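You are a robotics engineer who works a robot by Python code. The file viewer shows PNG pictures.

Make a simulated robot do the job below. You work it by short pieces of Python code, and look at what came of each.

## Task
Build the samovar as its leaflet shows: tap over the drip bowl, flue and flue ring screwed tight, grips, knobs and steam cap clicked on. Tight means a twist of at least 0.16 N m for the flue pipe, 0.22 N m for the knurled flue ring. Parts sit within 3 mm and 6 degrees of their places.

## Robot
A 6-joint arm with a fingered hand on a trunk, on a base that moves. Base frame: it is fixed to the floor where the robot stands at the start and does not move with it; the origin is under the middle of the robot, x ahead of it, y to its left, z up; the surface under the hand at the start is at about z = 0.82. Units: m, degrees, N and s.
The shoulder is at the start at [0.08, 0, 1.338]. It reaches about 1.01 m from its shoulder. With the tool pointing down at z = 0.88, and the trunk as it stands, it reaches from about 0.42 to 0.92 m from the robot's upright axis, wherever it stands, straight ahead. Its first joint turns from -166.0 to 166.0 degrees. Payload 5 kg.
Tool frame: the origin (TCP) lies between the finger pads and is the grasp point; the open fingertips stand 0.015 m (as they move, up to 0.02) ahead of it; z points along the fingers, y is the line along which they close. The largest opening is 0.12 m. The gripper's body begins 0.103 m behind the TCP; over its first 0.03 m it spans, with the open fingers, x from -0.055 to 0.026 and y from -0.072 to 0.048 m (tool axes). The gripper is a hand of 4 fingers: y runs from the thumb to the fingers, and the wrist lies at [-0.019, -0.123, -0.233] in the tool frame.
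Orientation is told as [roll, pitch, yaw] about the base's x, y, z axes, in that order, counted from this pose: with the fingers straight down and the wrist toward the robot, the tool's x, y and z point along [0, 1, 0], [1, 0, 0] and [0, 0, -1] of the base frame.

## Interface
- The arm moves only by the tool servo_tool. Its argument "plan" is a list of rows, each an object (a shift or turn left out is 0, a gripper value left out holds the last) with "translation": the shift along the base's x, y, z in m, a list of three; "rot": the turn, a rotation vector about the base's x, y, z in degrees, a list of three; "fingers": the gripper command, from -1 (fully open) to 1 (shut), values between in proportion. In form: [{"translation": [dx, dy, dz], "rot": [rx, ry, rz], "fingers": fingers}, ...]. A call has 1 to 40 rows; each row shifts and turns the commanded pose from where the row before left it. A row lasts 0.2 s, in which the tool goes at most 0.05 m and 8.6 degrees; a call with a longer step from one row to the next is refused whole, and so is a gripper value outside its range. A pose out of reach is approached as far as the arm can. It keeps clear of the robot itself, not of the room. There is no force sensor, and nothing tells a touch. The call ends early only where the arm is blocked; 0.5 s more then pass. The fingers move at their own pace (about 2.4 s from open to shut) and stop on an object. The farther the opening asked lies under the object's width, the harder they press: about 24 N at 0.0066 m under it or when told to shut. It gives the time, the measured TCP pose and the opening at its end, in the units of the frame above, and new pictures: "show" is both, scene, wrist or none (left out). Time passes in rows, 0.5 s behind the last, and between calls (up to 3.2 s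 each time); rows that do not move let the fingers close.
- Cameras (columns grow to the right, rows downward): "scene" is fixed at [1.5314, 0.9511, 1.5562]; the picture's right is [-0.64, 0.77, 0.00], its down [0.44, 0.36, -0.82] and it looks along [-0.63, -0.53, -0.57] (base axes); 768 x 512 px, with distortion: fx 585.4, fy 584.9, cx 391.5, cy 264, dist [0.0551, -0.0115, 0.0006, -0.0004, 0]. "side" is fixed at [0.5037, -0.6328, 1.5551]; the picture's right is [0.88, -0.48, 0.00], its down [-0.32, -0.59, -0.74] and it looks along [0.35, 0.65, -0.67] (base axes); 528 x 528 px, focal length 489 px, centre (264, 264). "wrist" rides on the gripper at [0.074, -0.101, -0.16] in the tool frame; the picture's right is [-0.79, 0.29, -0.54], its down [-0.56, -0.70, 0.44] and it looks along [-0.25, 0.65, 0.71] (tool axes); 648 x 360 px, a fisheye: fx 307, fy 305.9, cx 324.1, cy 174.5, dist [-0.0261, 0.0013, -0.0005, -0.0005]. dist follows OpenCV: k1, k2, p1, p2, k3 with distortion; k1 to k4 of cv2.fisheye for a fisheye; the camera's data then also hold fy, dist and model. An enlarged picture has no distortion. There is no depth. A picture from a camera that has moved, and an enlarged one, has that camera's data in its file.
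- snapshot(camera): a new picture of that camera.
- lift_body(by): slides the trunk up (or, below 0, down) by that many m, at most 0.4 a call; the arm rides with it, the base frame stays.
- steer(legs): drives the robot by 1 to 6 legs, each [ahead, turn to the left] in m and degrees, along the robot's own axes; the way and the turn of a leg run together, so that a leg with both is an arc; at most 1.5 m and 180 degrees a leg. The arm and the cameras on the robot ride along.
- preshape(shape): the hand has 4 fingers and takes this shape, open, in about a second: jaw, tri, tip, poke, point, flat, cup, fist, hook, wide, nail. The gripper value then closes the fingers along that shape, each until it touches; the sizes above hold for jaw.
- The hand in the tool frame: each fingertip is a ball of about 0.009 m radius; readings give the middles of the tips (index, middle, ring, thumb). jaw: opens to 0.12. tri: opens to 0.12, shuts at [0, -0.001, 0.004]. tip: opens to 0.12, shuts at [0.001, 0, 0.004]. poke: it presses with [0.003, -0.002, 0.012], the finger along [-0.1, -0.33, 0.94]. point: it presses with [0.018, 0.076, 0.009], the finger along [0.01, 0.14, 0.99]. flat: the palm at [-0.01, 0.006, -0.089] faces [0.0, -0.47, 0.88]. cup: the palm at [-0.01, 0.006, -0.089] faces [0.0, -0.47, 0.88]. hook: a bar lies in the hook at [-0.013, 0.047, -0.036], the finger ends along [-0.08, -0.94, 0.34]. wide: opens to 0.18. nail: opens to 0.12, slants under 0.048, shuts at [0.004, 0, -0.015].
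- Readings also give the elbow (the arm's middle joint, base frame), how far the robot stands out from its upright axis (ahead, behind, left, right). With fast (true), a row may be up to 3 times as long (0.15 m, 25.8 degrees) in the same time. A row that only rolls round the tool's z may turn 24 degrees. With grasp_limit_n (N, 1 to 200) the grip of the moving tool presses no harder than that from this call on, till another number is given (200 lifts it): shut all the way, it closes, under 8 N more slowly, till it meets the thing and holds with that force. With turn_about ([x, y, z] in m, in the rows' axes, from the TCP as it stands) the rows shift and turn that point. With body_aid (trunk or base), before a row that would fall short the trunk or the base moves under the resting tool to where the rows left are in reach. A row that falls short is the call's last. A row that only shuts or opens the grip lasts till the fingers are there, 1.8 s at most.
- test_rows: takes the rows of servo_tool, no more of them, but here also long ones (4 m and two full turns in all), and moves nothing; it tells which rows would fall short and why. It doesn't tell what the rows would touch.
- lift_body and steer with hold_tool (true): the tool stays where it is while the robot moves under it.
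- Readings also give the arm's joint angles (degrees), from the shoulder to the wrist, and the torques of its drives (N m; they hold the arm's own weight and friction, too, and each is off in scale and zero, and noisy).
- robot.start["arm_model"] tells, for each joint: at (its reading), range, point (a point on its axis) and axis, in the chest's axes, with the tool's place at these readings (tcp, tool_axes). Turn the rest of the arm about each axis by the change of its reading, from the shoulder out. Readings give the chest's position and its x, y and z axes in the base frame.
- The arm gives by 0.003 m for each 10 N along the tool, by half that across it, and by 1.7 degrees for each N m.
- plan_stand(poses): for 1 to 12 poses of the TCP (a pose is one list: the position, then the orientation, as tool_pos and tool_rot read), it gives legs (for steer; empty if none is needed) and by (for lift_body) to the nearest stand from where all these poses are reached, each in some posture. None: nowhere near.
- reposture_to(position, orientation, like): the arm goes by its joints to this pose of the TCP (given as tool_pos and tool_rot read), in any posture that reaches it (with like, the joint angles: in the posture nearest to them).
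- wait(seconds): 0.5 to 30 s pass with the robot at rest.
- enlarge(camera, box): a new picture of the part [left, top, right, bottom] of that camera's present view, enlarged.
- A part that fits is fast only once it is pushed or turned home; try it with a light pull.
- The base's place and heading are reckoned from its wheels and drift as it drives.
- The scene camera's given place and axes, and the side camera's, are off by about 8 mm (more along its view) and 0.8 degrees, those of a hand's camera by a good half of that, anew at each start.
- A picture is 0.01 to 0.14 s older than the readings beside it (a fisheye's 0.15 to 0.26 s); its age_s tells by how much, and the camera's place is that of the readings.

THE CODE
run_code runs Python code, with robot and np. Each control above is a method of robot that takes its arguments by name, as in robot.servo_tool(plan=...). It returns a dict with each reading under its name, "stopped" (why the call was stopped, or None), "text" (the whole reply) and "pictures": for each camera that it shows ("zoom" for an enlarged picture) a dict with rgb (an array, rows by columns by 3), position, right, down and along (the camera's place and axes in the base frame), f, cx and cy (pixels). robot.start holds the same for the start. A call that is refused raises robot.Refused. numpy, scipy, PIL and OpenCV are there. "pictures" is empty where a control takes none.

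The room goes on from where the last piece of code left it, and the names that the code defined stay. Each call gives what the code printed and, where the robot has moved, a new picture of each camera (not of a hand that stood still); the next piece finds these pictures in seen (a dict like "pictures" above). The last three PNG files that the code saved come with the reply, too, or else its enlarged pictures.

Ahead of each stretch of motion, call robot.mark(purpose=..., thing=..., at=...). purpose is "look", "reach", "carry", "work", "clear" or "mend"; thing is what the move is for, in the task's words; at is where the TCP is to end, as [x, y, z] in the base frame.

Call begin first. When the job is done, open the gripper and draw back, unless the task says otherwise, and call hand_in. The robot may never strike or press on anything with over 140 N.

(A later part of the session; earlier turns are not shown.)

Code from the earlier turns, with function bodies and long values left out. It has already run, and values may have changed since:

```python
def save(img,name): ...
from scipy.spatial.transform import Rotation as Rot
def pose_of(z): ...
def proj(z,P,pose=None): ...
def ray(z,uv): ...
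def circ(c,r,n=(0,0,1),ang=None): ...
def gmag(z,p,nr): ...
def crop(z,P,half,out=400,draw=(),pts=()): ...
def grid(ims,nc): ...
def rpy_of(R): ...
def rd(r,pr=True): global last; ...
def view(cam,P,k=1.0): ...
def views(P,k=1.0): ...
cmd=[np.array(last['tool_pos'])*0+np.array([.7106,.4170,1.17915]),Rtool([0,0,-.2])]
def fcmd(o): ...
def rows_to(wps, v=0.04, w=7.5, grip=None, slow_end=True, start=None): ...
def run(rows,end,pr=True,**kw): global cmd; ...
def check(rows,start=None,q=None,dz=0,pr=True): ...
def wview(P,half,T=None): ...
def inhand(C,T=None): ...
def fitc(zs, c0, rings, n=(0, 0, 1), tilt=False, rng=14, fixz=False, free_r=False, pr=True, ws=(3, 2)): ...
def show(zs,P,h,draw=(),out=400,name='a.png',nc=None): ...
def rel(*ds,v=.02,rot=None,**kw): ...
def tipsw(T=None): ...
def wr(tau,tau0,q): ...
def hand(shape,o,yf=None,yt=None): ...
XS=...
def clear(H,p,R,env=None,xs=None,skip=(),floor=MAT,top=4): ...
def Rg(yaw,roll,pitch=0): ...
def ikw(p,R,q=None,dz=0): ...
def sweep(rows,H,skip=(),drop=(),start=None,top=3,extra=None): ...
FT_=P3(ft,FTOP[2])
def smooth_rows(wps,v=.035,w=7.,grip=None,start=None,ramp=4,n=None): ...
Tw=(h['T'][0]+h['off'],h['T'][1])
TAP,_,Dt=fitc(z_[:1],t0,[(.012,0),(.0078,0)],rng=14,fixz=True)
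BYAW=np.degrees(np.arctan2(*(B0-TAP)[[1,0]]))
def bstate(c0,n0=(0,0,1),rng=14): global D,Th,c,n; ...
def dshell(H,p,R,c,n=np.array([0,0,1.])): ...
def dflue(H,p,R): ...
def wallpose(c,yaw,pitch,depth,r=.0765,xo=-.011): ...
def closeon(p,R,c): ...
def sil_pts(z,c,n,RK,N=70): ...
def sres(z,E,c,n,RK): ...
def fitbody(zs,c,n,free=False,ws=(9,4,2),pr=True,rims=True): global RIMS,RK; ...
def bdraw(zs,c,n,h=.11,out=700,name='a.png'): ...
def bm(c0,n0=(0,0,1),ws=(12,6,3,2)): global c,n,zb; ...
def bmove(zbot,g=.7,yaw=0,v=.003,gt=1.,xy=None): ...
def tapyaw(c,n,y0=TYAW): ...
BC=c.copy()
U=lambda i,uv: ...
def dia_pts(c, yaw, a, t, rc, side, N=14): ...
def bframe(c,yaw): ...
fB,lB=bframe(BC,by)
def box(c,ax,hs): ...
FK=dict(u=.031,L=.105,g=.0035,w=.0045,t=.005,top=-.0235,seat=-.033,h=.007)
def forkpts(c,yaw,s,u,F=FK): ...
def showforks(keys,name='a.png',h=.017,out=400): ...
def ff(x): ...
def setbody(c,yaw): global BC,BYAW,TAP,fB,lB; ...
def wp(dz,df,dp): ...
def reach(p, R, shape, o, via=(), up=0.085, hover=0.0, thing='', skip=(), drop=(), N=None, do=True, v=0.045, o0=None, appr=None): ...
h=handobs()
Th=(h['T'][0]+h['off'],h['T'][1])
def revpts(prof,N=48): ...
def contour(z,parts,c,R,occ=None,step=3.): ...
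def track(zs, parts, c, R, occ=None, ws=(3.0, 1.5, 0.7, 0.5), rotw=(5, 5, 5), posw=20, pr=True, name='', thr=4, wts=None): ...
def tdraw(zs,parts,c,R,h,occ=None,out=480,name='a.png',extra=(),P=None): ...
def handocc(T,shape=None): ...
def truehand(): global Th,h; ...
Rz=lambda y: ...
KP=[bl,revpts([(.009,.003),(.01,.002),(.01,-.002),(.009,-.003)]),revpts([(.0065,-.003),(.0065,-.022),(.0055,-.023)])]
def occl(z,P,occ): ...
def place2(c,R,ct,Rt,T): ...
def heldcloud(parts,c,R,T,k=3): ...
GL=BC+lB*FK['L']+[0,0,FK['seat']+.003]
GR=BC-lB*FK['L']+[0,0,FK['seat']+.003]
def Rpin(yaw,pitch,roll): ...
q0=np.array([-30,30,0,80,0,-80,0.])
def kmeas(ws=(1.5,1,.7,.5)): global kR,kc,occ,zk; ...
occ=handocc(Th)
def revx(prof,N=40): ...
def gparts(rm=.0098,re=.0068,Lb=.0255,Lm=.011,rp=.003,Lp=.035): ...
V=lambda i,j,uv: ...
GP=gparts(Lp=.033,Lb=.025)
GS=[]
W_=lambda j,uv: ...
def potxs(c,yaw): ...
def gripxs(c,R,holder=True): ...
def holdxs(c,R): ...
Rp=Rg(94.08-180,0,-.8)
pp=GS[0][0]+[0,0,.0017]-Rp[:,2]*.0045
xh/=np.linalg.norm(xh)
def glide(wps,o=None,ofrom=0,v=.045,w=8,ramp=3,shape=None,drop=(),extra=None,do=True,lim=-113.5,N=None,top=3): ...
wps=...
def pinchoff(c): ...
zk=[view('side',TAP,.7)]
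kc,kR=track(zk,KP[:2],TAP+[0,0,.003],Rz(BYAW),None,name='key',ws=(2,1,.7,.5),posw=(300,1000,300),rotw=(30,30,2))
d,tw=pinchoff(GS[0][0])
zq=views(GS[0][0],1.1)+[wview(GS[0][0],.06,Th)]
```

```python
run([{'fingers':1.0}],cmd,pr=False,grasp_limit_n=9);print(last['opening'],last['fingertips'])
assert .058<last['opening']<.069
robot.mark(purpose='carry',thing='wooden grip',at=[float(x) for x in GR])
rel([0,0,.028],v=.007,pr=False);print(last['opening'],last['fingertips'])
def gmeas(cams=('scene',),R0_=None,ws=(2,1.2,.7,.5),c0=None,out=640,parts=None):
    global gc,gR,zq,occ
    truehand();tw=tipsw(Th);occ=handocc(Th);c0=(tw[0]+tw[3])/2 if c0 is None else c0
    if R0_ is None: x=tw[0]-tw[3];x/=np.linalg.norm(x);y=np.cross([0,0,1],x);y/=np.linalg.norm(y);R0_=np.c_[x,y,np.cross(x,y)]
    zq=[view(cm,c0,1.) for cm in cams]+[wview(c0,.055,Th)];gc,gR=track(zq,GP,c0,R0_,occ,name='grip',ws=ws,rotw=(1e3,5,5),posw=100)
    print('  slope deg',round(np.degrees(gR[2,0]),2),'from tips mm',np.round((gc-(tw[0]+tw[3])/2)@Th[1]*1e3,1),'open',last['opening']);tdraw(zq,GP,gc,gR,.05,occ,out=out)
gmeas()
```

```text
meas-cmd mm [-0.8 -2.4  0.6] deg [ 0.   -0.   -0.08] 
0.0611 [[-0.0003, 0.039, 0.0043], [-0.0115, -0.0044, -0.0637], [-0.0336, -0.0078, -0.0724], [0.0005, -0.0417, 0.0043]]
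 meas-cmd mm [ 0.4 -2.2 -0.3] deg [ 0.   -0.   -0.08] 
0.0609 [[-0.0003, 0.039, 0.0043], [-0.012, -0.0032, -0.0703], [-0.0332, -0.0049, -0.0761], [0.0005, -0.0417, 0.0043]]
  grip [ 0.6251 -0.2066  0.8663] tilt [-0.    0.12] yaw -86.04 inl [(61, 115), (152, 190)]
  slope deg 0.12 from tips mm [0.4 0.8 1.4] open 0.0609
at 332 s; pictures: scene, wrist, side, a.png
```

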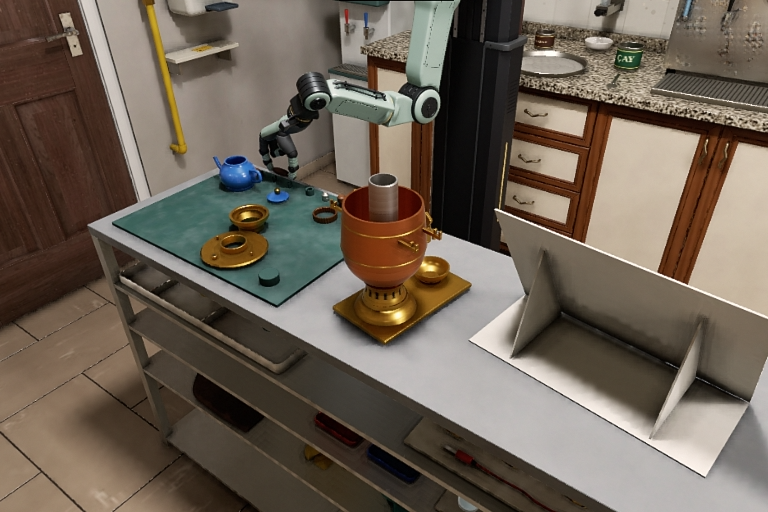

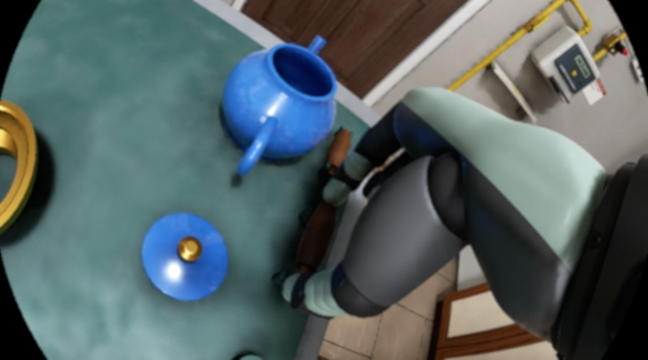

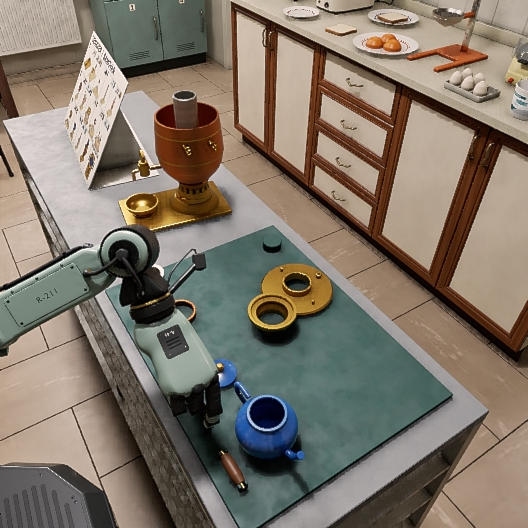

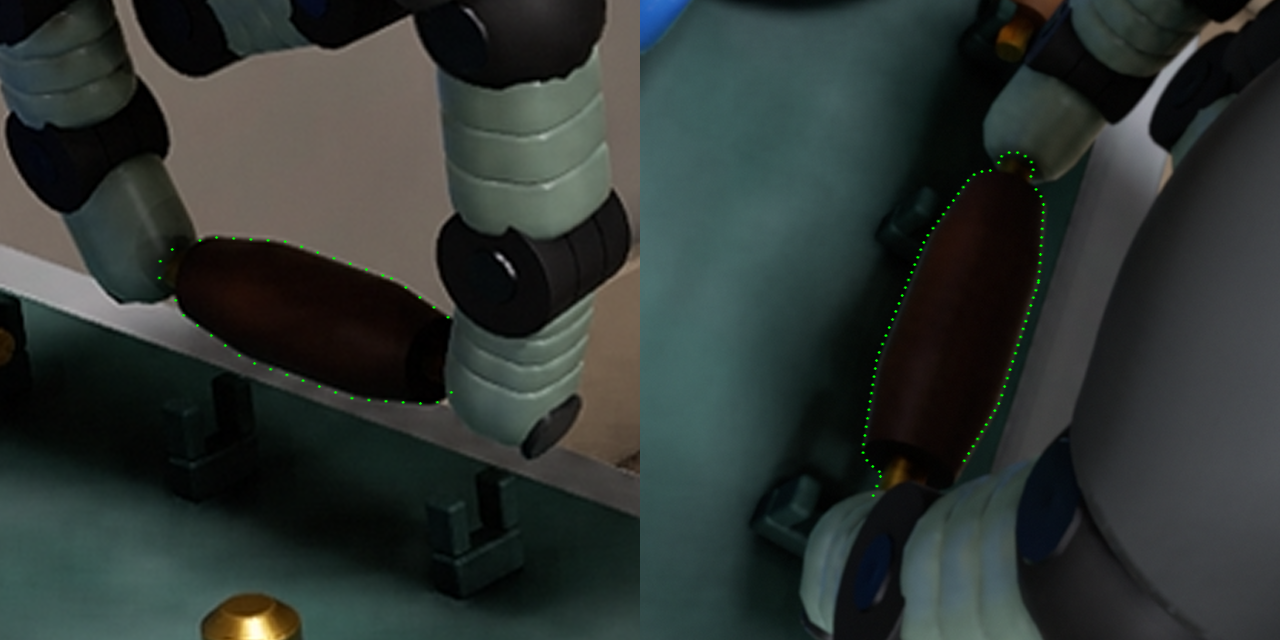

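```python
GP=gparts(rm=.0091,re=.0063,Lb=.025,Lm=.010,Lp=.033);gmeas(out=400);XS.pop('grip0')
gin=(inhand(gc,Th),Th[1].T@gR)
def level(R):
    x=R[:,0]*[1,1,0];x/=np.linalg.norm(x);return np.c_[x,np.cross([0,0,1],x),[0,0,1]]
def gplace(target,yaw,roll,T):
    # rotation that lays the grip's axis along yaw, then leans the hand about that axis
    a=gR[:,0];f=np.array([np.cos(np.radians(yaw)),np.sin(np.radians(yaw)),0]);A=Rz(yaw-np.degrees(np.arctan2(a[1],a[0])));A=Rot.align_vectors([f],[A@a])[0].as_matrix()@A
    A=Rot.from_rotvec(f*roll,degrees=True).as_matrix()@A;return np.array(target)+A@(T[0]-gc),A@T[1]
for G,rolls in((GR,(-5,0,5)),(GL,(-8,-12,-16,-20))):
    for ro in rolls:
        p,R=gplace(G,BYAW,ro,Th);q,e=ikw(p+[0,0,.015],R,q=q0);print(ro,np.round(rpy_of(R),1),clear(hand('tip',.063),p-[0,0,.003],R,top=3),np.round(q[[3,5,6]]),e<1e-3)
```

```text
grip [ 0.6257 -0.2061  0.8668] tilt [-0.12  1.81] yaw -85.08 inl [(71, 115), (109, 191)]
  slope deg 1.81 from tips mm [1.  0.3 0.9] open 0.0609
-5 [-5.   0.9 -6.6] [(-0.8, 'forks', 'thT'), (26.0, 'body', 'th'), (53.3, 'flue', 'palm')] [ 88. -97.  23.] True
0 [-0.   1.  -6.5] [(-0.8, 'forks', 'thT'), (27.4, 'body', 'thT'), (62.6, 'flue', 'palm')] [ 90. -96.  25.] True
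5 [ 5.   1.1 -6.4] [(-0.9, 'forks', 'thT'), (27.6, 'body', 'thT'), (71.6, 'flue', 'palm')] [ 93. -95.  26.] True
-8 [-8.   0.9 -6.6] [(-0.8, 'forks', 'thT'), (5.0, 'body', 'ring'), (38.5, 'flue', 'ring')] [ 35. -81.  46.] True
-12 [-12.    0.8  -6.7] [(-0.7, 'forks', 'thT'), (8.3, 'body', 'ring'), (42.3, 'flue', 'ring')] [ 22. -78.  48.] True
-16 [-16.    0.7  -6.7] [(-0.8, 'forks', 'thT'), (11.6, 'body', 'ring'), (46.1, 'flue', 'ring')] [ 24. -81.  47.] False
-20 [-20.    0.6  -6.8] [(-0.8, 'forks', 'thT'), (15.0, 'body', 'ring'), (44.7, 'leaflet', 'th')] [ 23. -83.  45.] False
at 332 s; pictures: a.png
```

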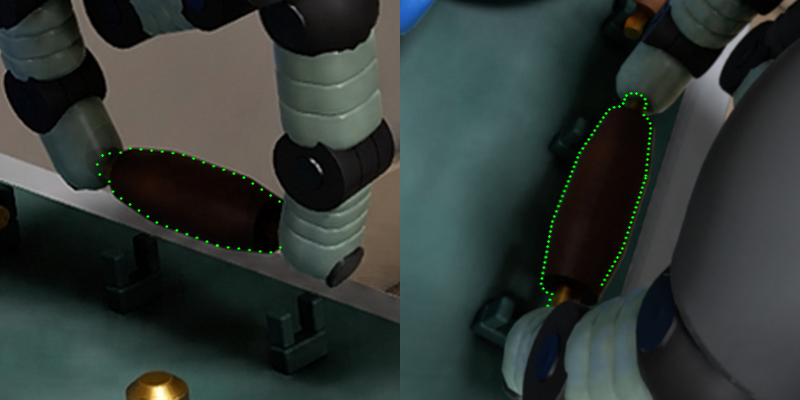

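```python
GP=gparts(rm=.0095,re=.0066,Lb=.025,Lm=.0105,Lp=.033)
gc=np.array([.6251,-.2066,.8663]);gR=Rz(-86.0);gin=(inhand(gc,Th),Th[1].T@gR)
pH,RH=gplace(GR+[0,0,.0145],BYAW,0,Th)
wps=[(cmd[0]+[.005,.03,.04],Rg(-78,0)),(np.array([.76,.10,1.045]),Rg(-22,0)),(pH+[-.006,-.025,.016],RH),(pH,RH)]
_=glide(wps,v=.04,ramp=4,extra=heldcloud(GP,gc,gR,Th),top=4)
def forkoff(s):
    f,l=bframe(BC,BYAW);G=BC+l*s*FK['L']+[0,0,FK['seat']+.003];o=[gc+gR[:,0]*u*FK['u']-(G+f*u*FK['u']) for u in(-1,1)]
    print('  pins from seats (along, left, up) mm',[np.round(np.array([x@f,x@l,x[2]])*1e3,1) for x in o]);return G,o
def gm(cam,s,**k):
    truehand();gmeas(cams=(cam,),c0=Th[0]+Th[1]@gin[0],R0_=Th[1]@gin[1],**k);G,o=forkoff(s)
    tdraw(zq,GP,gc,gR,.05,occ,out=760,extra=[np.vstack([forkpts(BC,BYAW,s,u) for u in(-1,1)])]);return G,o
G,o=gm('side',-1)
```

```text
19 rows; qmin [ -26.    4.   92.  -37. -107.   22.] qmax [ 11.  37. 121. -18. -95.  62.] step 5.0 err 0.0 OK
 sweep [(3.9, 'forks', 'held', 18), (17.5, 'hold0', 'held', 0), (21.5, 'body', 'held', 18), (26.0, 'teapot', 'idx', 0)]
 meas-cmd mm [-0.9 -1.7  0.1] deg [ 0.31  0.07 -0.24] 
 open 0.0608 [[-0.0003, 0.039, 0.0043], [-0.012, -0.0032, -0.0703], [-0.0332, -0.0049, -0.0761], [0.0005, -0.0417, 0.0043]]
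  grip [0.8427 0.2512 1.0495] tilt [ 0.01 -0.3 ] yaw -6.11 inl [(160, 193), (159, 186)]
  slope deg -0.04 from tips mm [0.3 0.4 1.3] open 0.0608
  pins from seats (along, left, up) mm [array([-2.2, -0.7, 15. ]), array([-2.2, -1.3, 15. ])]
at 336 s; pictures: scene, wrist, side, a.png
```

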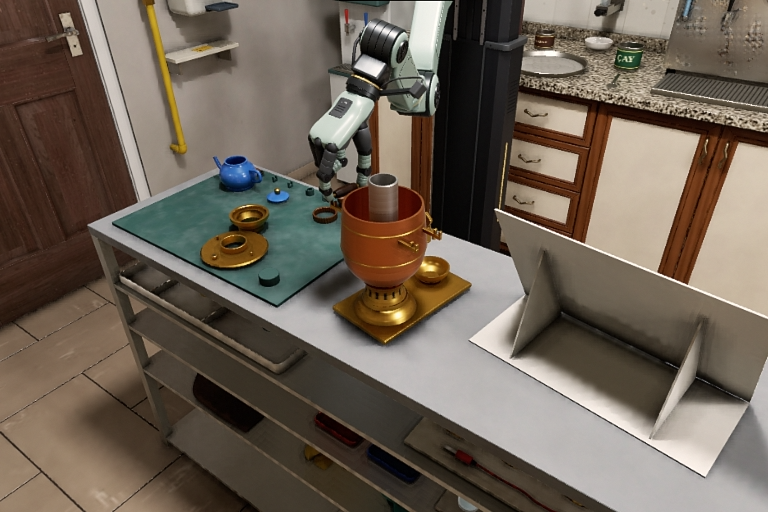

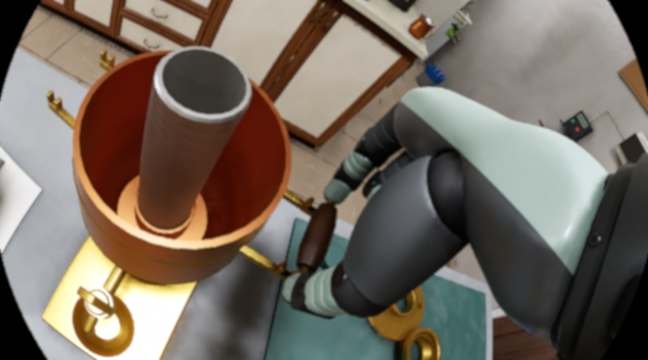

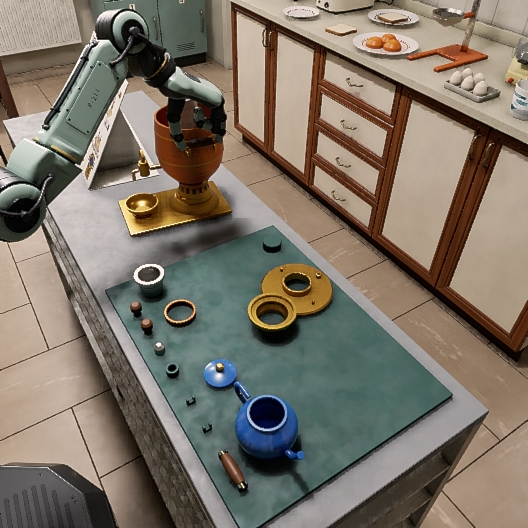

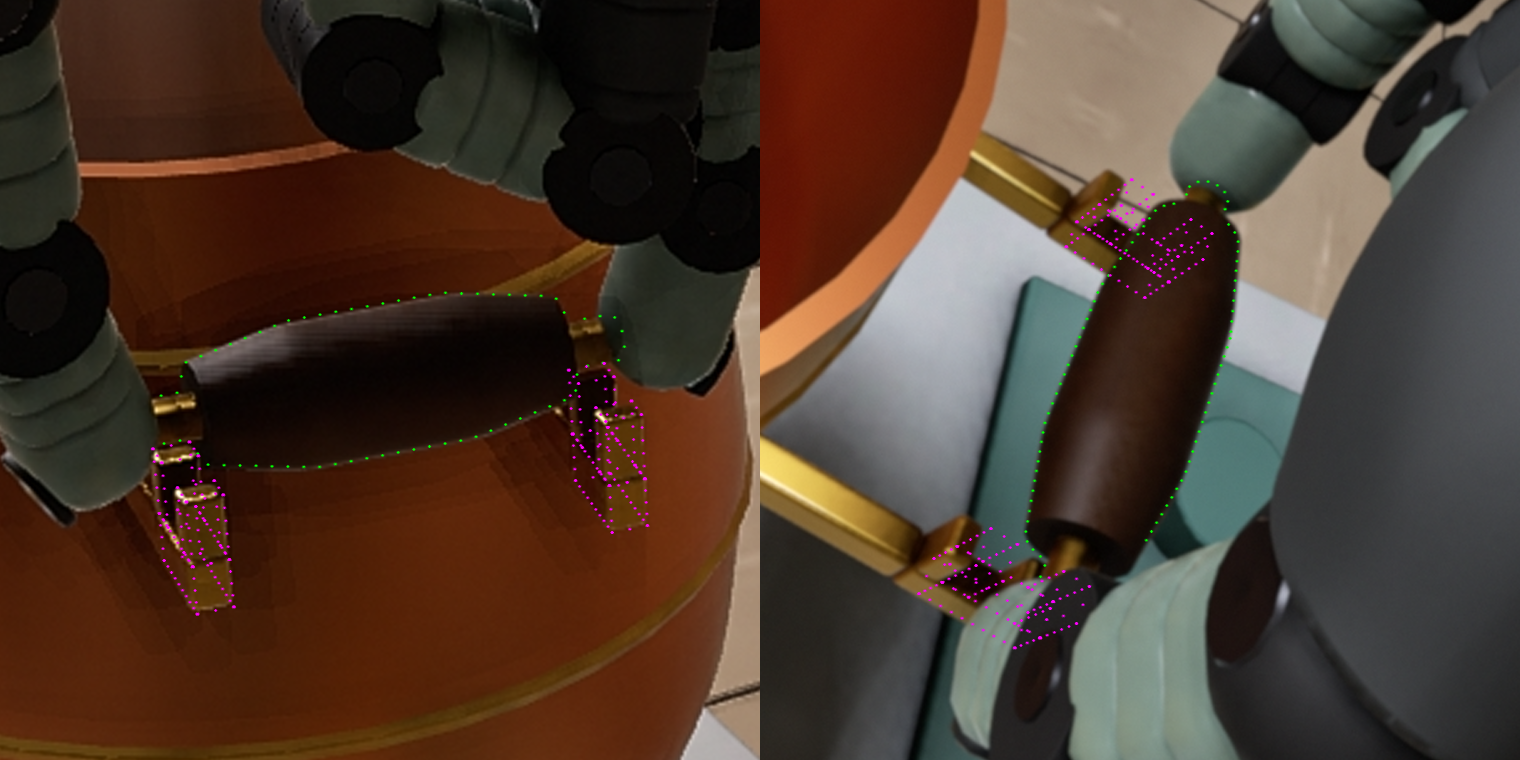

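```python
print(h['off'],[(o[0],o[1]) for o in h['obs']])
def bx(c,hs,r=.0007):
    P=[]
    for k in range(3):
        e=np.array(hs)-r;e[k]+=r;P+=[np.array(c)+e*np.array([a,b,d]) for a in(-1,1) for b in(-1,1) for d in(-1,1)]
    return np.array(P)
def fparts(s):
    # origin at the seat of the grip's axis; x along the tap line, y to the left
    P=[];F=FK;ph=F['top']-F['seat']
    for u in(-1,1):
        P+=[bx((u*F['u'],k*(F['g']+.002),-.003+ph/2),(.0025,.002,ph/2)) for k in(-1,1)]+[bx((u*F['u'],0,-.0065),(.0025,F['g']+.004,.0035)),bx((u*F['u'],-s*.021,-.0065),(.0025,.0135,.0035))]
    return P
def gm(cam,s,fw_=(4,2.5,1.5,.8),name='a.png',out=700,dG=None):
    global gc,gR,zq,occ,FO,Tw
    truehand();c0=Th[0]+Th[1]@gin[0];R0_=Th[1]@gin[1];occ=handocc(Th);f,l=bframe(BC,BYAW);G=BC+l*s*FK['L']+[0,0,FK['seat']+.003];FP=fparts(s)
    zq=[view(cam,c0,1.),wview(c0,.055,Th)];og=np.vstack([occ,gripxs(c0,R0_)])
    Gs,Rs=track(zq[:1],FP,G if dG is None else G+dG,Rz(BYAW),og,ws=(2,1.2,.6),rotw=(1e3,1e3,1e3),posw=(300,3000,30),name='fork fixed cam')
    Gw,_=track(zq[1:],FP,Gs,Rz(BYAW),og,ws=fw_,rotw=(1e3,1e3,1e3),posw=(30,30,1500),name='fork hand cam');print('  fork moved',np.round((Gs-G)*1e3,1),'hand cam off',np.round((Gs-Gw)*1e3,1))
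    cw,Rw=zq[1]['pose'];zq[1]['pose']=(cw+Gs-Gw,Rw);occ=occ+np.r_[Gs-Gw,0];Tw=(Th[0]+Gs-Gw,Th[1])
    gc,gR=track(zq,GP,c0+Gs-Gw,R0_,np.vstack([occ]),name='grip',ws=(2,1.2,.7,.5),rotw=(1e3,5,5),posw=100)
    o=[gc+gR[:,0]*u*FK['u']-(Gs+f*u*FK['u']) for u in(-1,1)];print('  pins from seats (along, left, up) mm',[np.round(np.array([x@f,x@l,x[2]])*1e3,1) for x in o],'in hand',np.round(inhand(gc,Tw)*1e3,1),'open',last['opening'])
    save(grid([crop(z,gc,.05,out,draw=[contour(z,GP,gc,gR,occ,step=6)[0]@gR.T+gc,contour(z,FP,Gs,Rz(BYAW),og,step=3)[0]@Rz(BYAW).T+Gs]) for z in zq],2),name);FO=Gs-G;return Gs,o
G,o=gm('side',-1)
```

```text
[-0.0011  0.001   0.0003] [('scene', 0), ('scene', 1)]
  fork fixed cam [0.845  0.252  1.0343] tilt [ 0. -0.] yaw -5.56 inl [(104, 133)]
  fork hand cam [0.8446 0.2509 1.0344] tilt [-0. -0.] yaw -5.56 inl [(142, 207)]
  fork moved [-0.  -0.  -0.3] hand cam off [ 0.4  1.1 -0.2]
  grip [0.843  0.2522 1.0489] tilt [ 0.02 -0.3 ] yaw -6.15 inl [(148, 193), (149, 180)]
  pins from seats (along, left, up) mm [array([-2. ,  0.3, 14.7]), array([-2. , -0.3, 14.6])] in hand [ 0.2 -1.   6. ] open 0.0608
at 336 s; pictures: a.png
```

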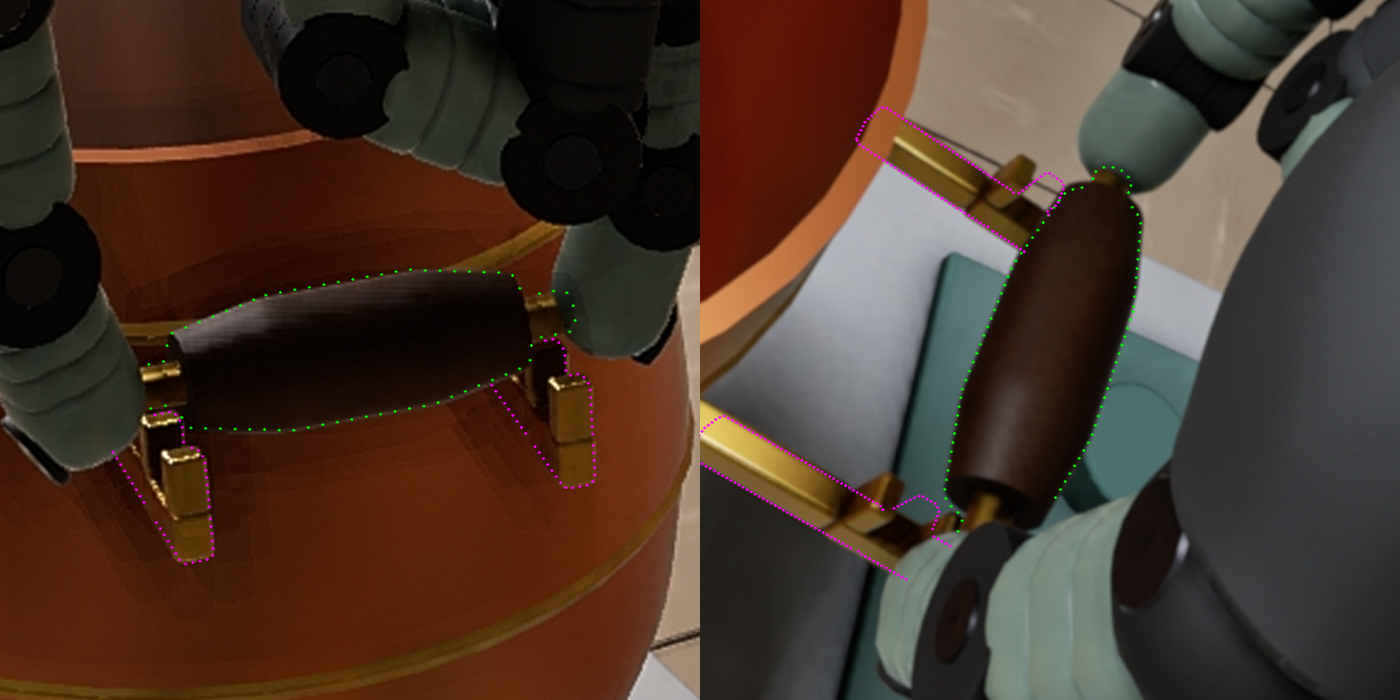

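```python
def coarse(z,parts,c,R,occ=None,rng=7.,cap=None,plane=None):
    # best shift of the outline across the view (or within a level plane), returned in base axes
    cc,Rc=pose_of(z);sc=z['f']/((c-cc)@Rc[:,2])*1e-3;X,nr=contour(z,parts,c,R,occ,step=max(2,.6*sc));p=proj(z,X@R.T+c);g=np.arange(-rng,rng+.01,.3)*sc
    sh=np.stack(np.meshgrid(g,g),-1).reshape(-1,2);m=gmag(z,p[None]+sh[:,None],nr[None]);cap=cap or np.percentile(m,90);tot=np.minimum(m,cap).sum(1);u=proj(z,c)+sh[tot.argmax()]
    o,d=ray(z,u)
    return (o+d*(c[2]-o[2])/d[2] if plane else o+d*np.linalg.norm(c-o))
def gm(cam,s,name='a.png',out=700,rng=6):
    global gc,gR,zq,occ,FO,Tw
    truehand();c0=Th[0]+Th[1]@gin[0];R0_=Th[1]@gin[1];occ=handocc(Th);f,l=bframe(BC,BYAW);G=BC+l*s*FK['L']+[0,0,FK['seat']+.003];FP=fparts(s)
    zq=[view(cam,c0,1.),wview(c0,.055,Th)];og=np.vstack([occ,gripxs(c0,R0_)])
    g0=coarse(zq[0],FP,G,Rz(BYAW),og,rng=rng);g0=G+(g0-G)@f*f+[0,0,(g0-G)[2]/.76]
    Gs,Rs=track(zq[:1],FP,g0,Rz(BYAW),og,ws=(1.2,.6),rotw=(1e3,1e3,1e3),posw=(300,3000,30),name='fork fixed cam')
    Gw,_=track(zq[1:],FP,coarse(zq[1],FP,Gs,Rz(BYAW),og,plane=True),Rz(BYAW),og,ws=(1,.6),rotw=(1e3,1e3,1e3),posw=(30,30,1500),name='fork hand cam');print('  fork moved',np.round((Gs-G)*1e3,1),'hand cam off',np.round((Gs-Gw)*1e3,1))
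    cw,Rw=zq[1]['pose'];zq[1]['pose']=(cw+Gs-Gw,Rw);occ=occ+np.r_[Gs-Gw,0];Tw=(Th[0]+Gs-Gw,Th[1])
    gc,gR=track(zq,GP,c0+(Gs-Gw)*.7,R0_,np.vstack([occ]),name='grip',ws=(2.5,1.2,.7,.5),rotw=(1e3,5,5),posw=100)
    o=[gc+gR[:,0]*u*FK['u']-(Gs+f*u*FK['u']) for u in(-1,1)];print('  pins from seats (along, left, up) mm',[np.round(np.array([x@f,x@l,x[2]])*1e3,1) for x in o],'in hand',np.round(inhand(gc,Tw)*1e3,1),'open',last['opening'])
    save(grid([crop(z,gc,.05,out,draw=[contour(z,GP,gc,gR,occ,step=6)[0]@gR.T+gc,contour(z,FP,Gs,Rz(BYAW),og,step=3)[0]@Rz(BYAW).T+Gs]) for z in zq],2),name);FO=Gs-G;return Gs,o
G,o=gm('side',-1)
# cross-check of the hand camera's place on the body's rim and the flue's top
zw=wview(BC,.09,Th);cb,_,Db=fitc([zw],BC,[(.0717,0),(.0676,0)],rng=25);print(np.round((BC-cb)*1e3,1));show([zw],BC,.09,draw=Db,out=500,name='b.png')
```

```text
fork fixed cam [0.845  0.252  1.0343] tilt [0. 0.] yaw -5.56 inl [(106, 133)]
  fork hand cam [0.8452 0.2565 1.0343] tilt [-0. -0.] yaw -5.56 inl [(222, 265)]
  fork moved [-0.1  0.  -0.2] hand cam off [-0.3 -4.5 -0.1]
  grip [0.8415 0.2477 1.0514] tilt [ 0.5  -0.35] yaw -6.07 inl [(115, 197), (170, 190)]
  pins from seats (along, left, up) mm [array([-3. , -4.4, 17.4]), array([-3.1, -4.9, 16.9])] in hand [ 1.2 -2.   3.6] open 0.0608
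 fit [0.8563 0.3593 1.0637] tilt deg [-0. -0.] r [0.0717 0.0676] inl [139]
[-1.2 -3.8  1.1]
at 336 s; pictures: a.png, b.png
```

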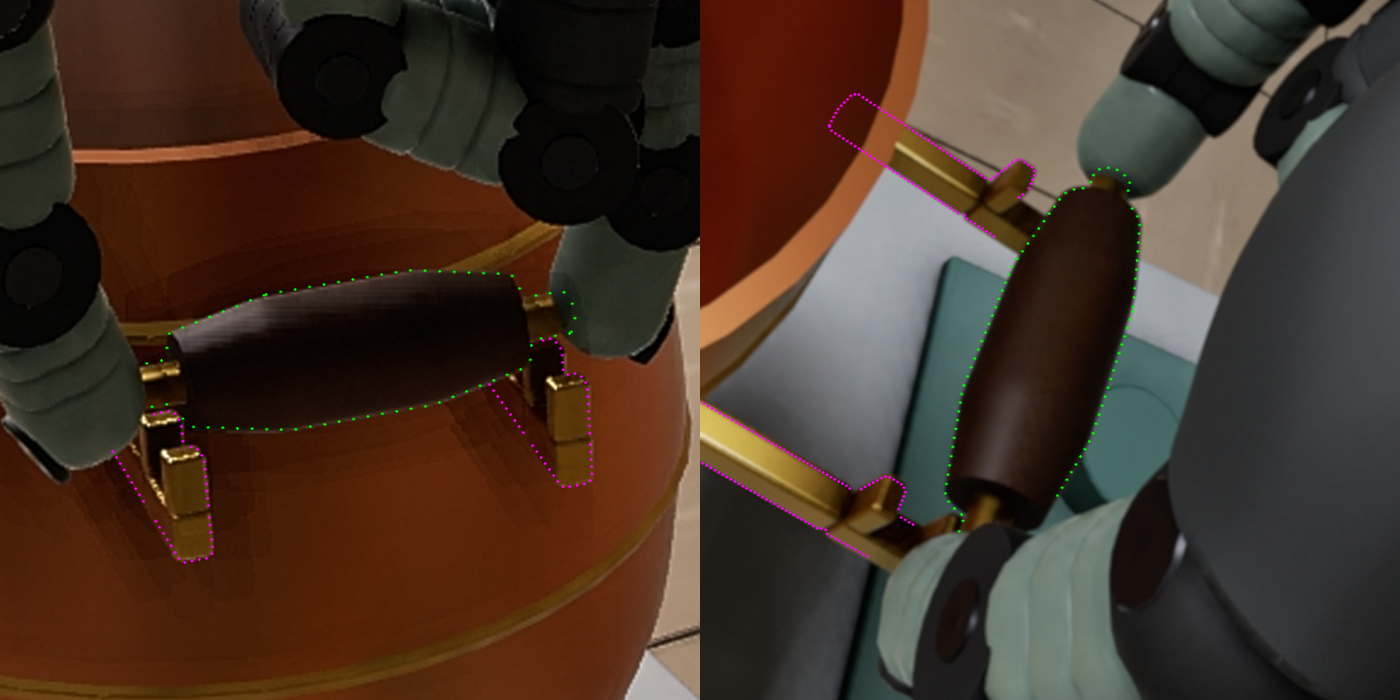

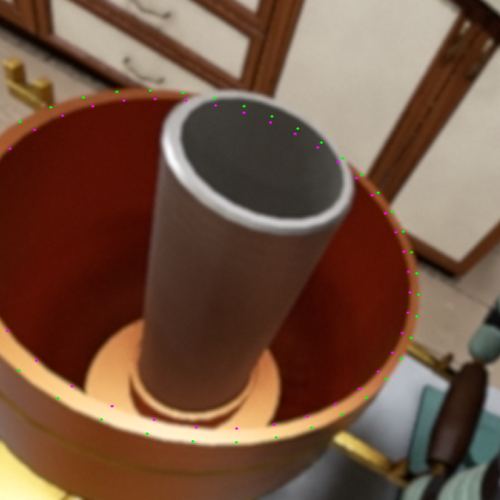

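```python
zsn=view('scene',gc,.7);gc1=np.array([.8427,.2512,1.0495])
save(grid([crop(zsn,gc+[.015,0,0],.035,700,draw=[contour(zsn,GP,c_,gR,None,step=6)[0]@gR.T+c_,contour(zsn,fparts(-1),G,Rz(BYAW),None,step=3)[0]@Rz(BYAW).T+G,tipsw((Th[0]+c_-gc1,Th[1]))[:1]]) for c_ in(gc,gc1)],2),'a.png')
```

```text
at 336 s; pictures: a.png
```

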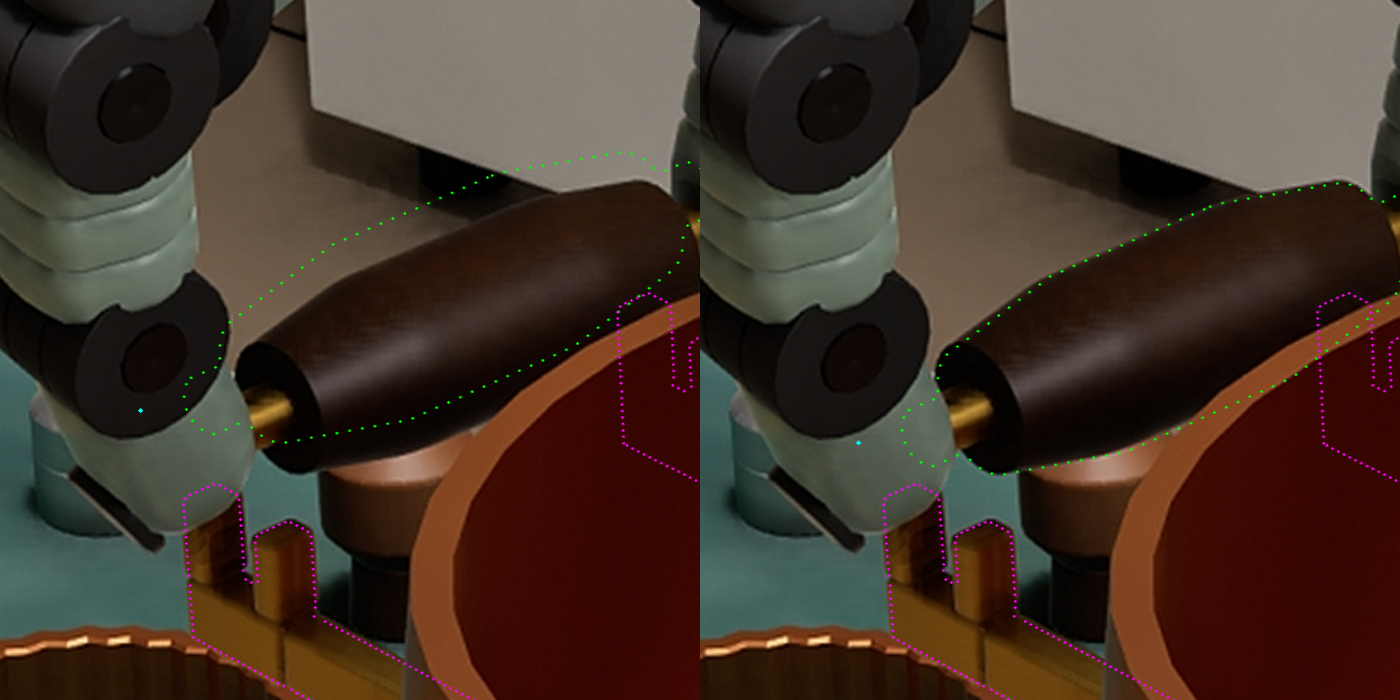

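```python
print([ (z['cam'],z.get('age_s')) for z in zq+[zsn]])
def bodyocc(): return np.vstack([np.c_[circ(BC-[0,0,d],r-.008,(0,0,1))[::2],np.full(len(circ(BC,r)[::2]),.009)] for d,r in((.008,.073),(.02,.075),(.032,.076),(.044,.077),(.056,.078))]+[[np.r_[BC-[0,0,.075],.075]]]+[np.r_[FT_-[0,0,d],.026] for d in(.015,.03,.045)])
def gm(s,cams=('side','scene'),name='a.png',out=640,wrist=False,c0=None,draw=True):
    global gc,gR,zq,occ,FO
    truehand();c0=Th[0]+Th[1]@gin[0] if c0 is None else c0;R0_=Th[1]@gin[1];occ=np.vstack([handocc(Th),bodyocc()]);f,l=bframe(BC,BYAW);G=BC+l*s*FK['L']+[0,0,FK['seat']+.003];FP=fparts(s)
    zq=[view(cm,c0,1.) for cm in cams]+([wview(c0,.055,Th)] if wrist else []);og=np.vstack([occ,gripxs(c0,R0_)])
    k=0 if s<0 else cams.index('scene');g0=coarse(zq[k],FP,G+FO*.5,Rz(BYAW),og,rng=6);g0=G+[0,0,(g0-G)[2]/.76]
    Gs,Rs=track(zq,FP,g0,Rz(BYAW),og,ws=(1.5,1,.6),rotw=(1e3,1e3,1e3),posw=(100,100,30),name='fork')
    gc,gR=track(zq,GP,c0,R0_,occ,name='grip',ws=(2,1.2,.7,.5),rotw=(1e3,5,5),posw=100)
    o=[gc+gR[:,0]*u*FK['u']-(Gs+f*u*FK['u']) for u in(-1,1)];FO=Gs-G
    print('  fork moved',np.round(FO*1e3,1),'pins from seats (along, left, up) mm',[np.round(np.array([x@f,x@l,x[2]])*1e3,1) for x in o],'in hand',np.round(inhand(gc,Th)*1e3,1),'open',last['opening'])
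    if draw: save(grid([crop(z,gc,.05,out,draw=[contour(z,GP,gc,gR,occ,step=6)[0]@gR.T+gc,contour(z,FP,Gs,Rz(BYAW),og,step=3)[0]@Rz(BYAW).T+Gs]) for z in zq],len(zq)),name)
    return Gs,o
FO=np.zeros(3);G,o=gm(-1,draw=False);gin=(inhand(gc,Th),Th[1].T@gR)
d=(o[0]+o[1])/2;A=Rz((BYAW-np.degrees(np.arctan2(gR[1,0],gR[0,0])))*.8)
p1=cmd[0]-d*[.75,.75,0]+[0,0,-.002];rows,end=rows_to([(p1,A@cmd[1]),(p1+[0,0,-.0045],None)],v=.002);run(rows,end,pr=False)
G,o=gm(-1);print(last['joint torques'])
```

```text
[('side', 0.023), ('wrist', 0.233), ('scene', 0.035)]
  fork [0.8449 0.2519 1.0344] tilt [ 0. -0.] yaw -5.56 inl [(102, 133), (81, 93)]
  grip [0.8426 0.2509 1.0496] tilt [ 0.24 -0.33] yaw -5.97 inl [(151, 193), (126, 154)]
  fork moved [-0.2 -0.1 -0.1] pins from seats (along, left, up) mm [array([-2.2, -1. , 15.4]), array([-2.2, -1.4, 15.1])] in hand [ 0.  -1.1  5.5] open 0.0608
 meas-cmd mm [ 0.6 -1.8  0.1] deg [ 0.31  0.07 -0.06] 
  fork [0.8449 0.2518 1.0344] tilt [ 0. -0.] yaw -5.56 inl [(70, 95), (61, 78)]
  grip [0.8456 0.2525 1.0431] tilt [-0.38 -0.26] yaw -6.96 inl [(131, 194), (107, 123)]
  fork moved [-0.2 -0.2 -0.1] pins from seats (along, left, up) mm [array([0.7, 1.5, 8.6]), array([0.7, 0. , 8.9])] in hand [ 0.6 -0.8  5.5] open 0.0608
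[-0.79, 33.57, 0.58, 8.28, -0.59, 1.11, 0.2]
at 337 s; pictures: scene, wrist, side, a.png
```

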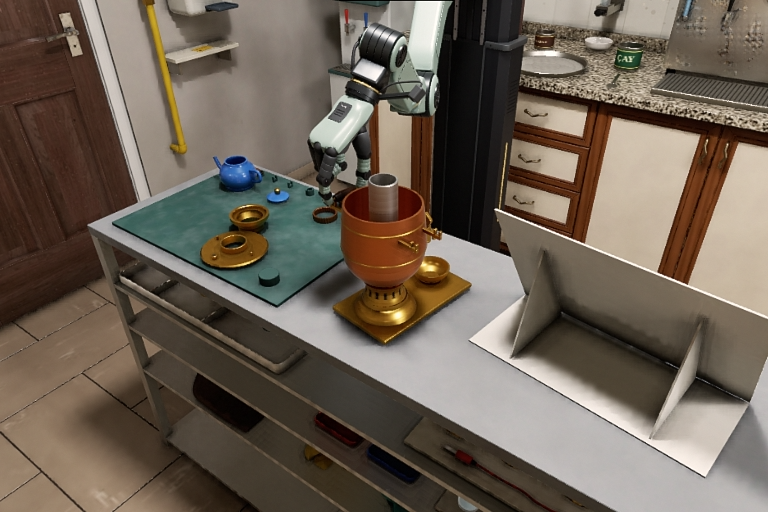

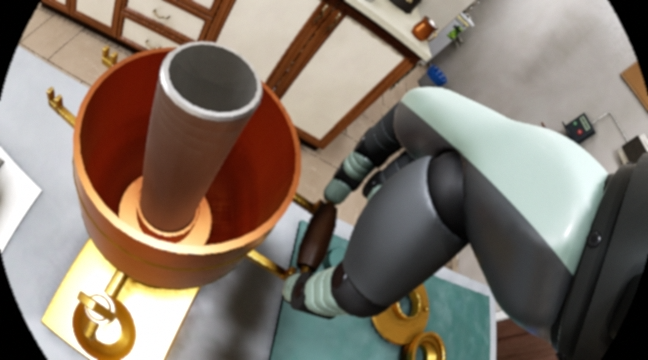

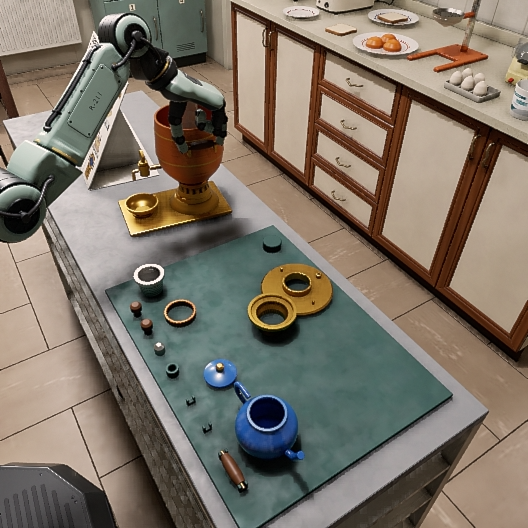

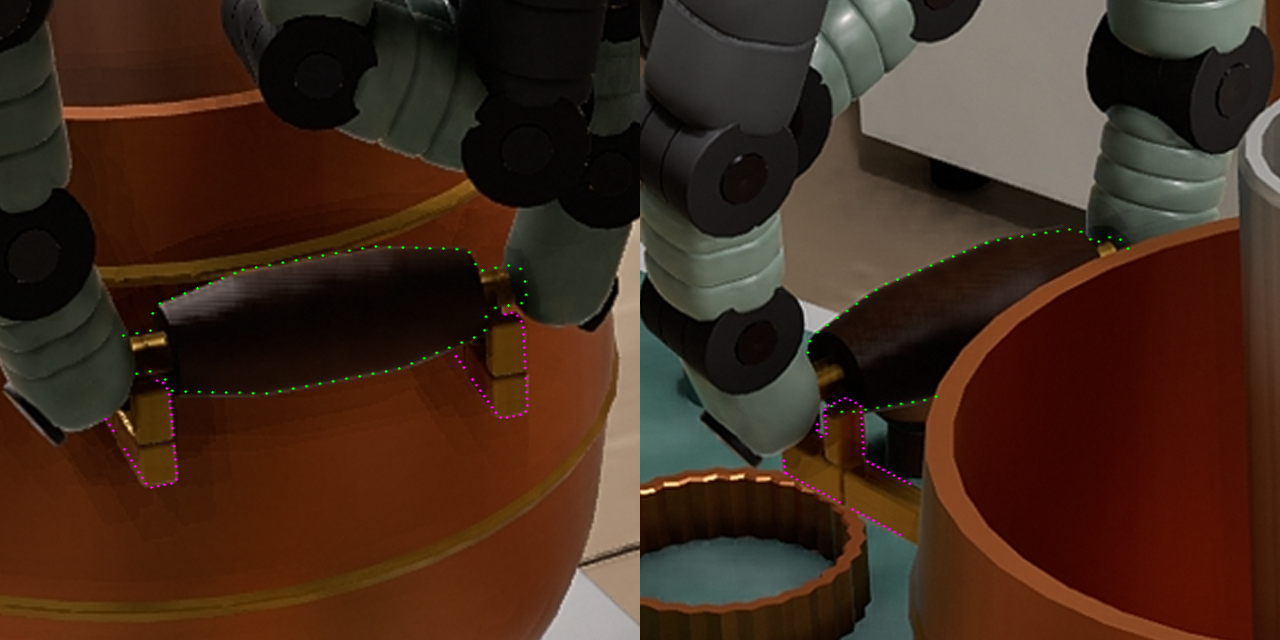

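```python
robot.mark(purpose='work',thing='wooden grip',at=[float(x) for x in GR])
tau_g0=last['joint torques']
rel(-fB*.0004-lB*.0004+[0,0,-.0095],v=.0025,pr=False)
G,o=gm(-1);print(last['joint torques'],last['fingertips'])
bm(BC,ws=(5,3,2))
```

```text
meas-cmd mm [-0.5 -1.2 -0.7] deg [ 0.2  -0.02 -0.06] 
  fork [0.8451 0.2516 1.0343] tilt [-0. -0.] yaw -5.56 inl [(101, 123), (55, 80)]
  grip [0.8449 0.2519 1.0346] tilt [-0.15 -0.18] yaw -6.33 inl [(127, 182), (81, 98)]
  fork moved [ 0.1 -0.4 -0.2] pins from seats (along, left, up) mm [array([-0.2,  0.6,  0.2]), array([-0.2, -0.1,  0.3])] in hand [ 1.  -0.5  5. ] open 0.0608
[-0.48, 31.65, 0.74, 7.6, -0.59, 0.83, 0.09] [[-0.0003, 0.039, 0.0043], [-0.012, -0.0032, -0.0703], [-0.0332, -0.0049, -0.0761], [0.0009, -0.0412, 0.0037]]
 body [0.8554 0.3553 1.0647] tilt [-0.03 -0.07] inl 445 / 532 bottom off [   0.2   -1.1 -195. ]
at 338 s; pictures: scene, wrist, side, a.png
```

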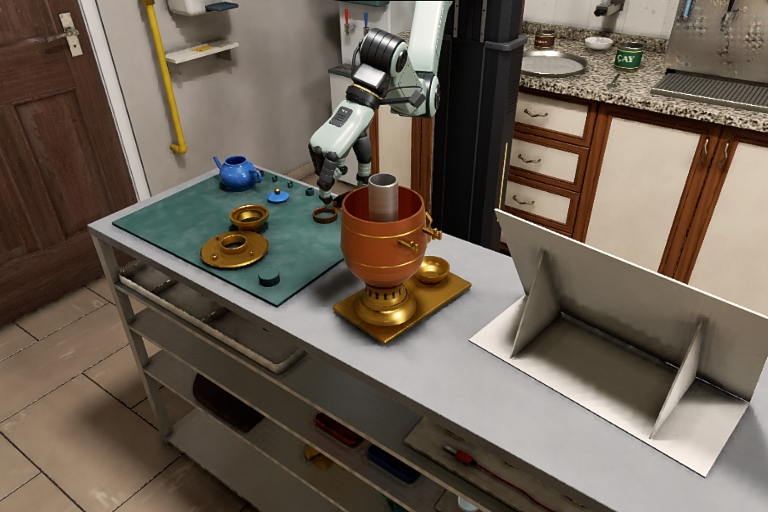

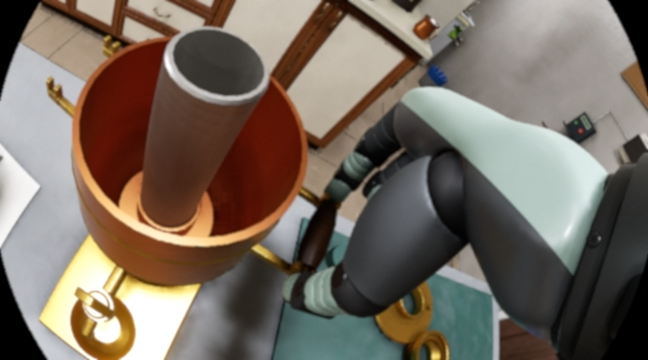

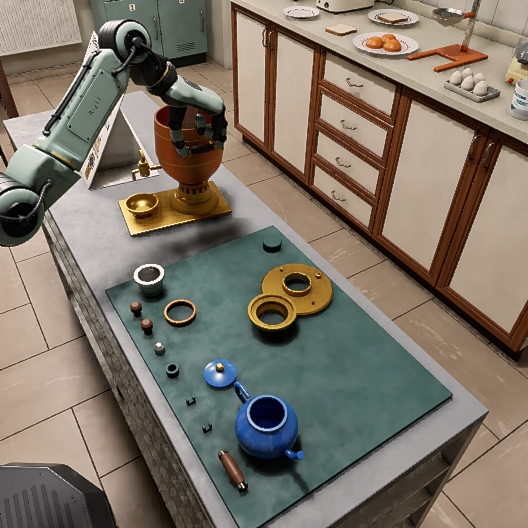

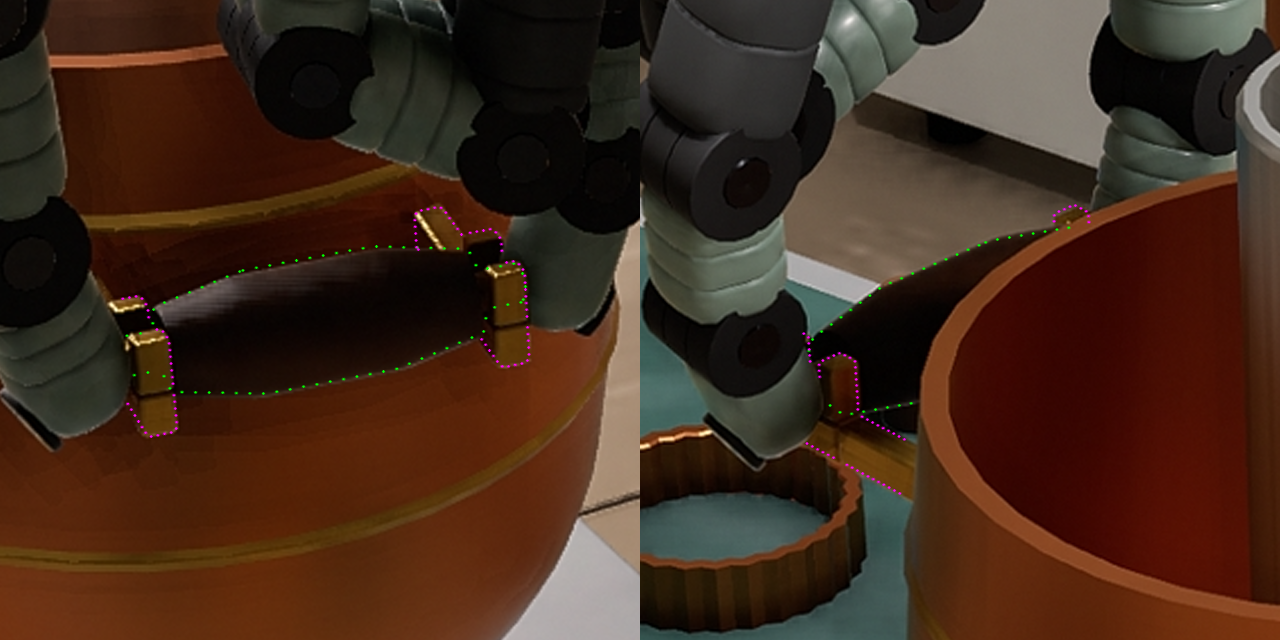

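```python
rel([0,0,-.0035],v=.0015,pr=False)
G,o=gm(-1);print(last['joint torques'],last['fingertips'],np.round(wr(last['joint torques'],tau_g0,last['joint angles'])[0],1))
bm(BC,ws=(8,4,3,2))
```

```text
meas-cmd mm [-2.1 -1.5  3.2] deg [ 0.38 -0.24 -0.16] 
  fork [0.8439 0.2509 1.0328] tilt [-0. -0.] yaw -5.56 inl [(93, 118), (31, 67)]
  grip [0.8437 0.2509 1.0338] tilt [-0.67 -0.33] yaw -6.65 inl [(163, 182), (81, 94)]
  fork moved [-1.1 -1.1 -1.7] pins from seats (along, left, up) mm [array([-0.2,  0.5,  0.6]), array([-0.2, -0.6,  1.3])] in hand [-0.1 -1.   3.7] open 0.0606
[0.18, 29.08, 0.87, 7.29, -0.34, 0.66, -0.04] [[-0.0003, 0.039, 0.0043], [-0.012, -0.0032, -0.0703], [-0.0332, -0.0049, -0.0761], [-0.0004, -0.0409, 0.0041]] [-1.1 -2.5 -4.9  0.5 -0.3  0.5]
 body [0.8539 0.3535 1.0653] tilt [-0.47 -0.87] inl 425 / 506 bottom off [  -0.2   -0.8 -194.4]
at 340 s; pictures: scene, wrist, side, a.png
```

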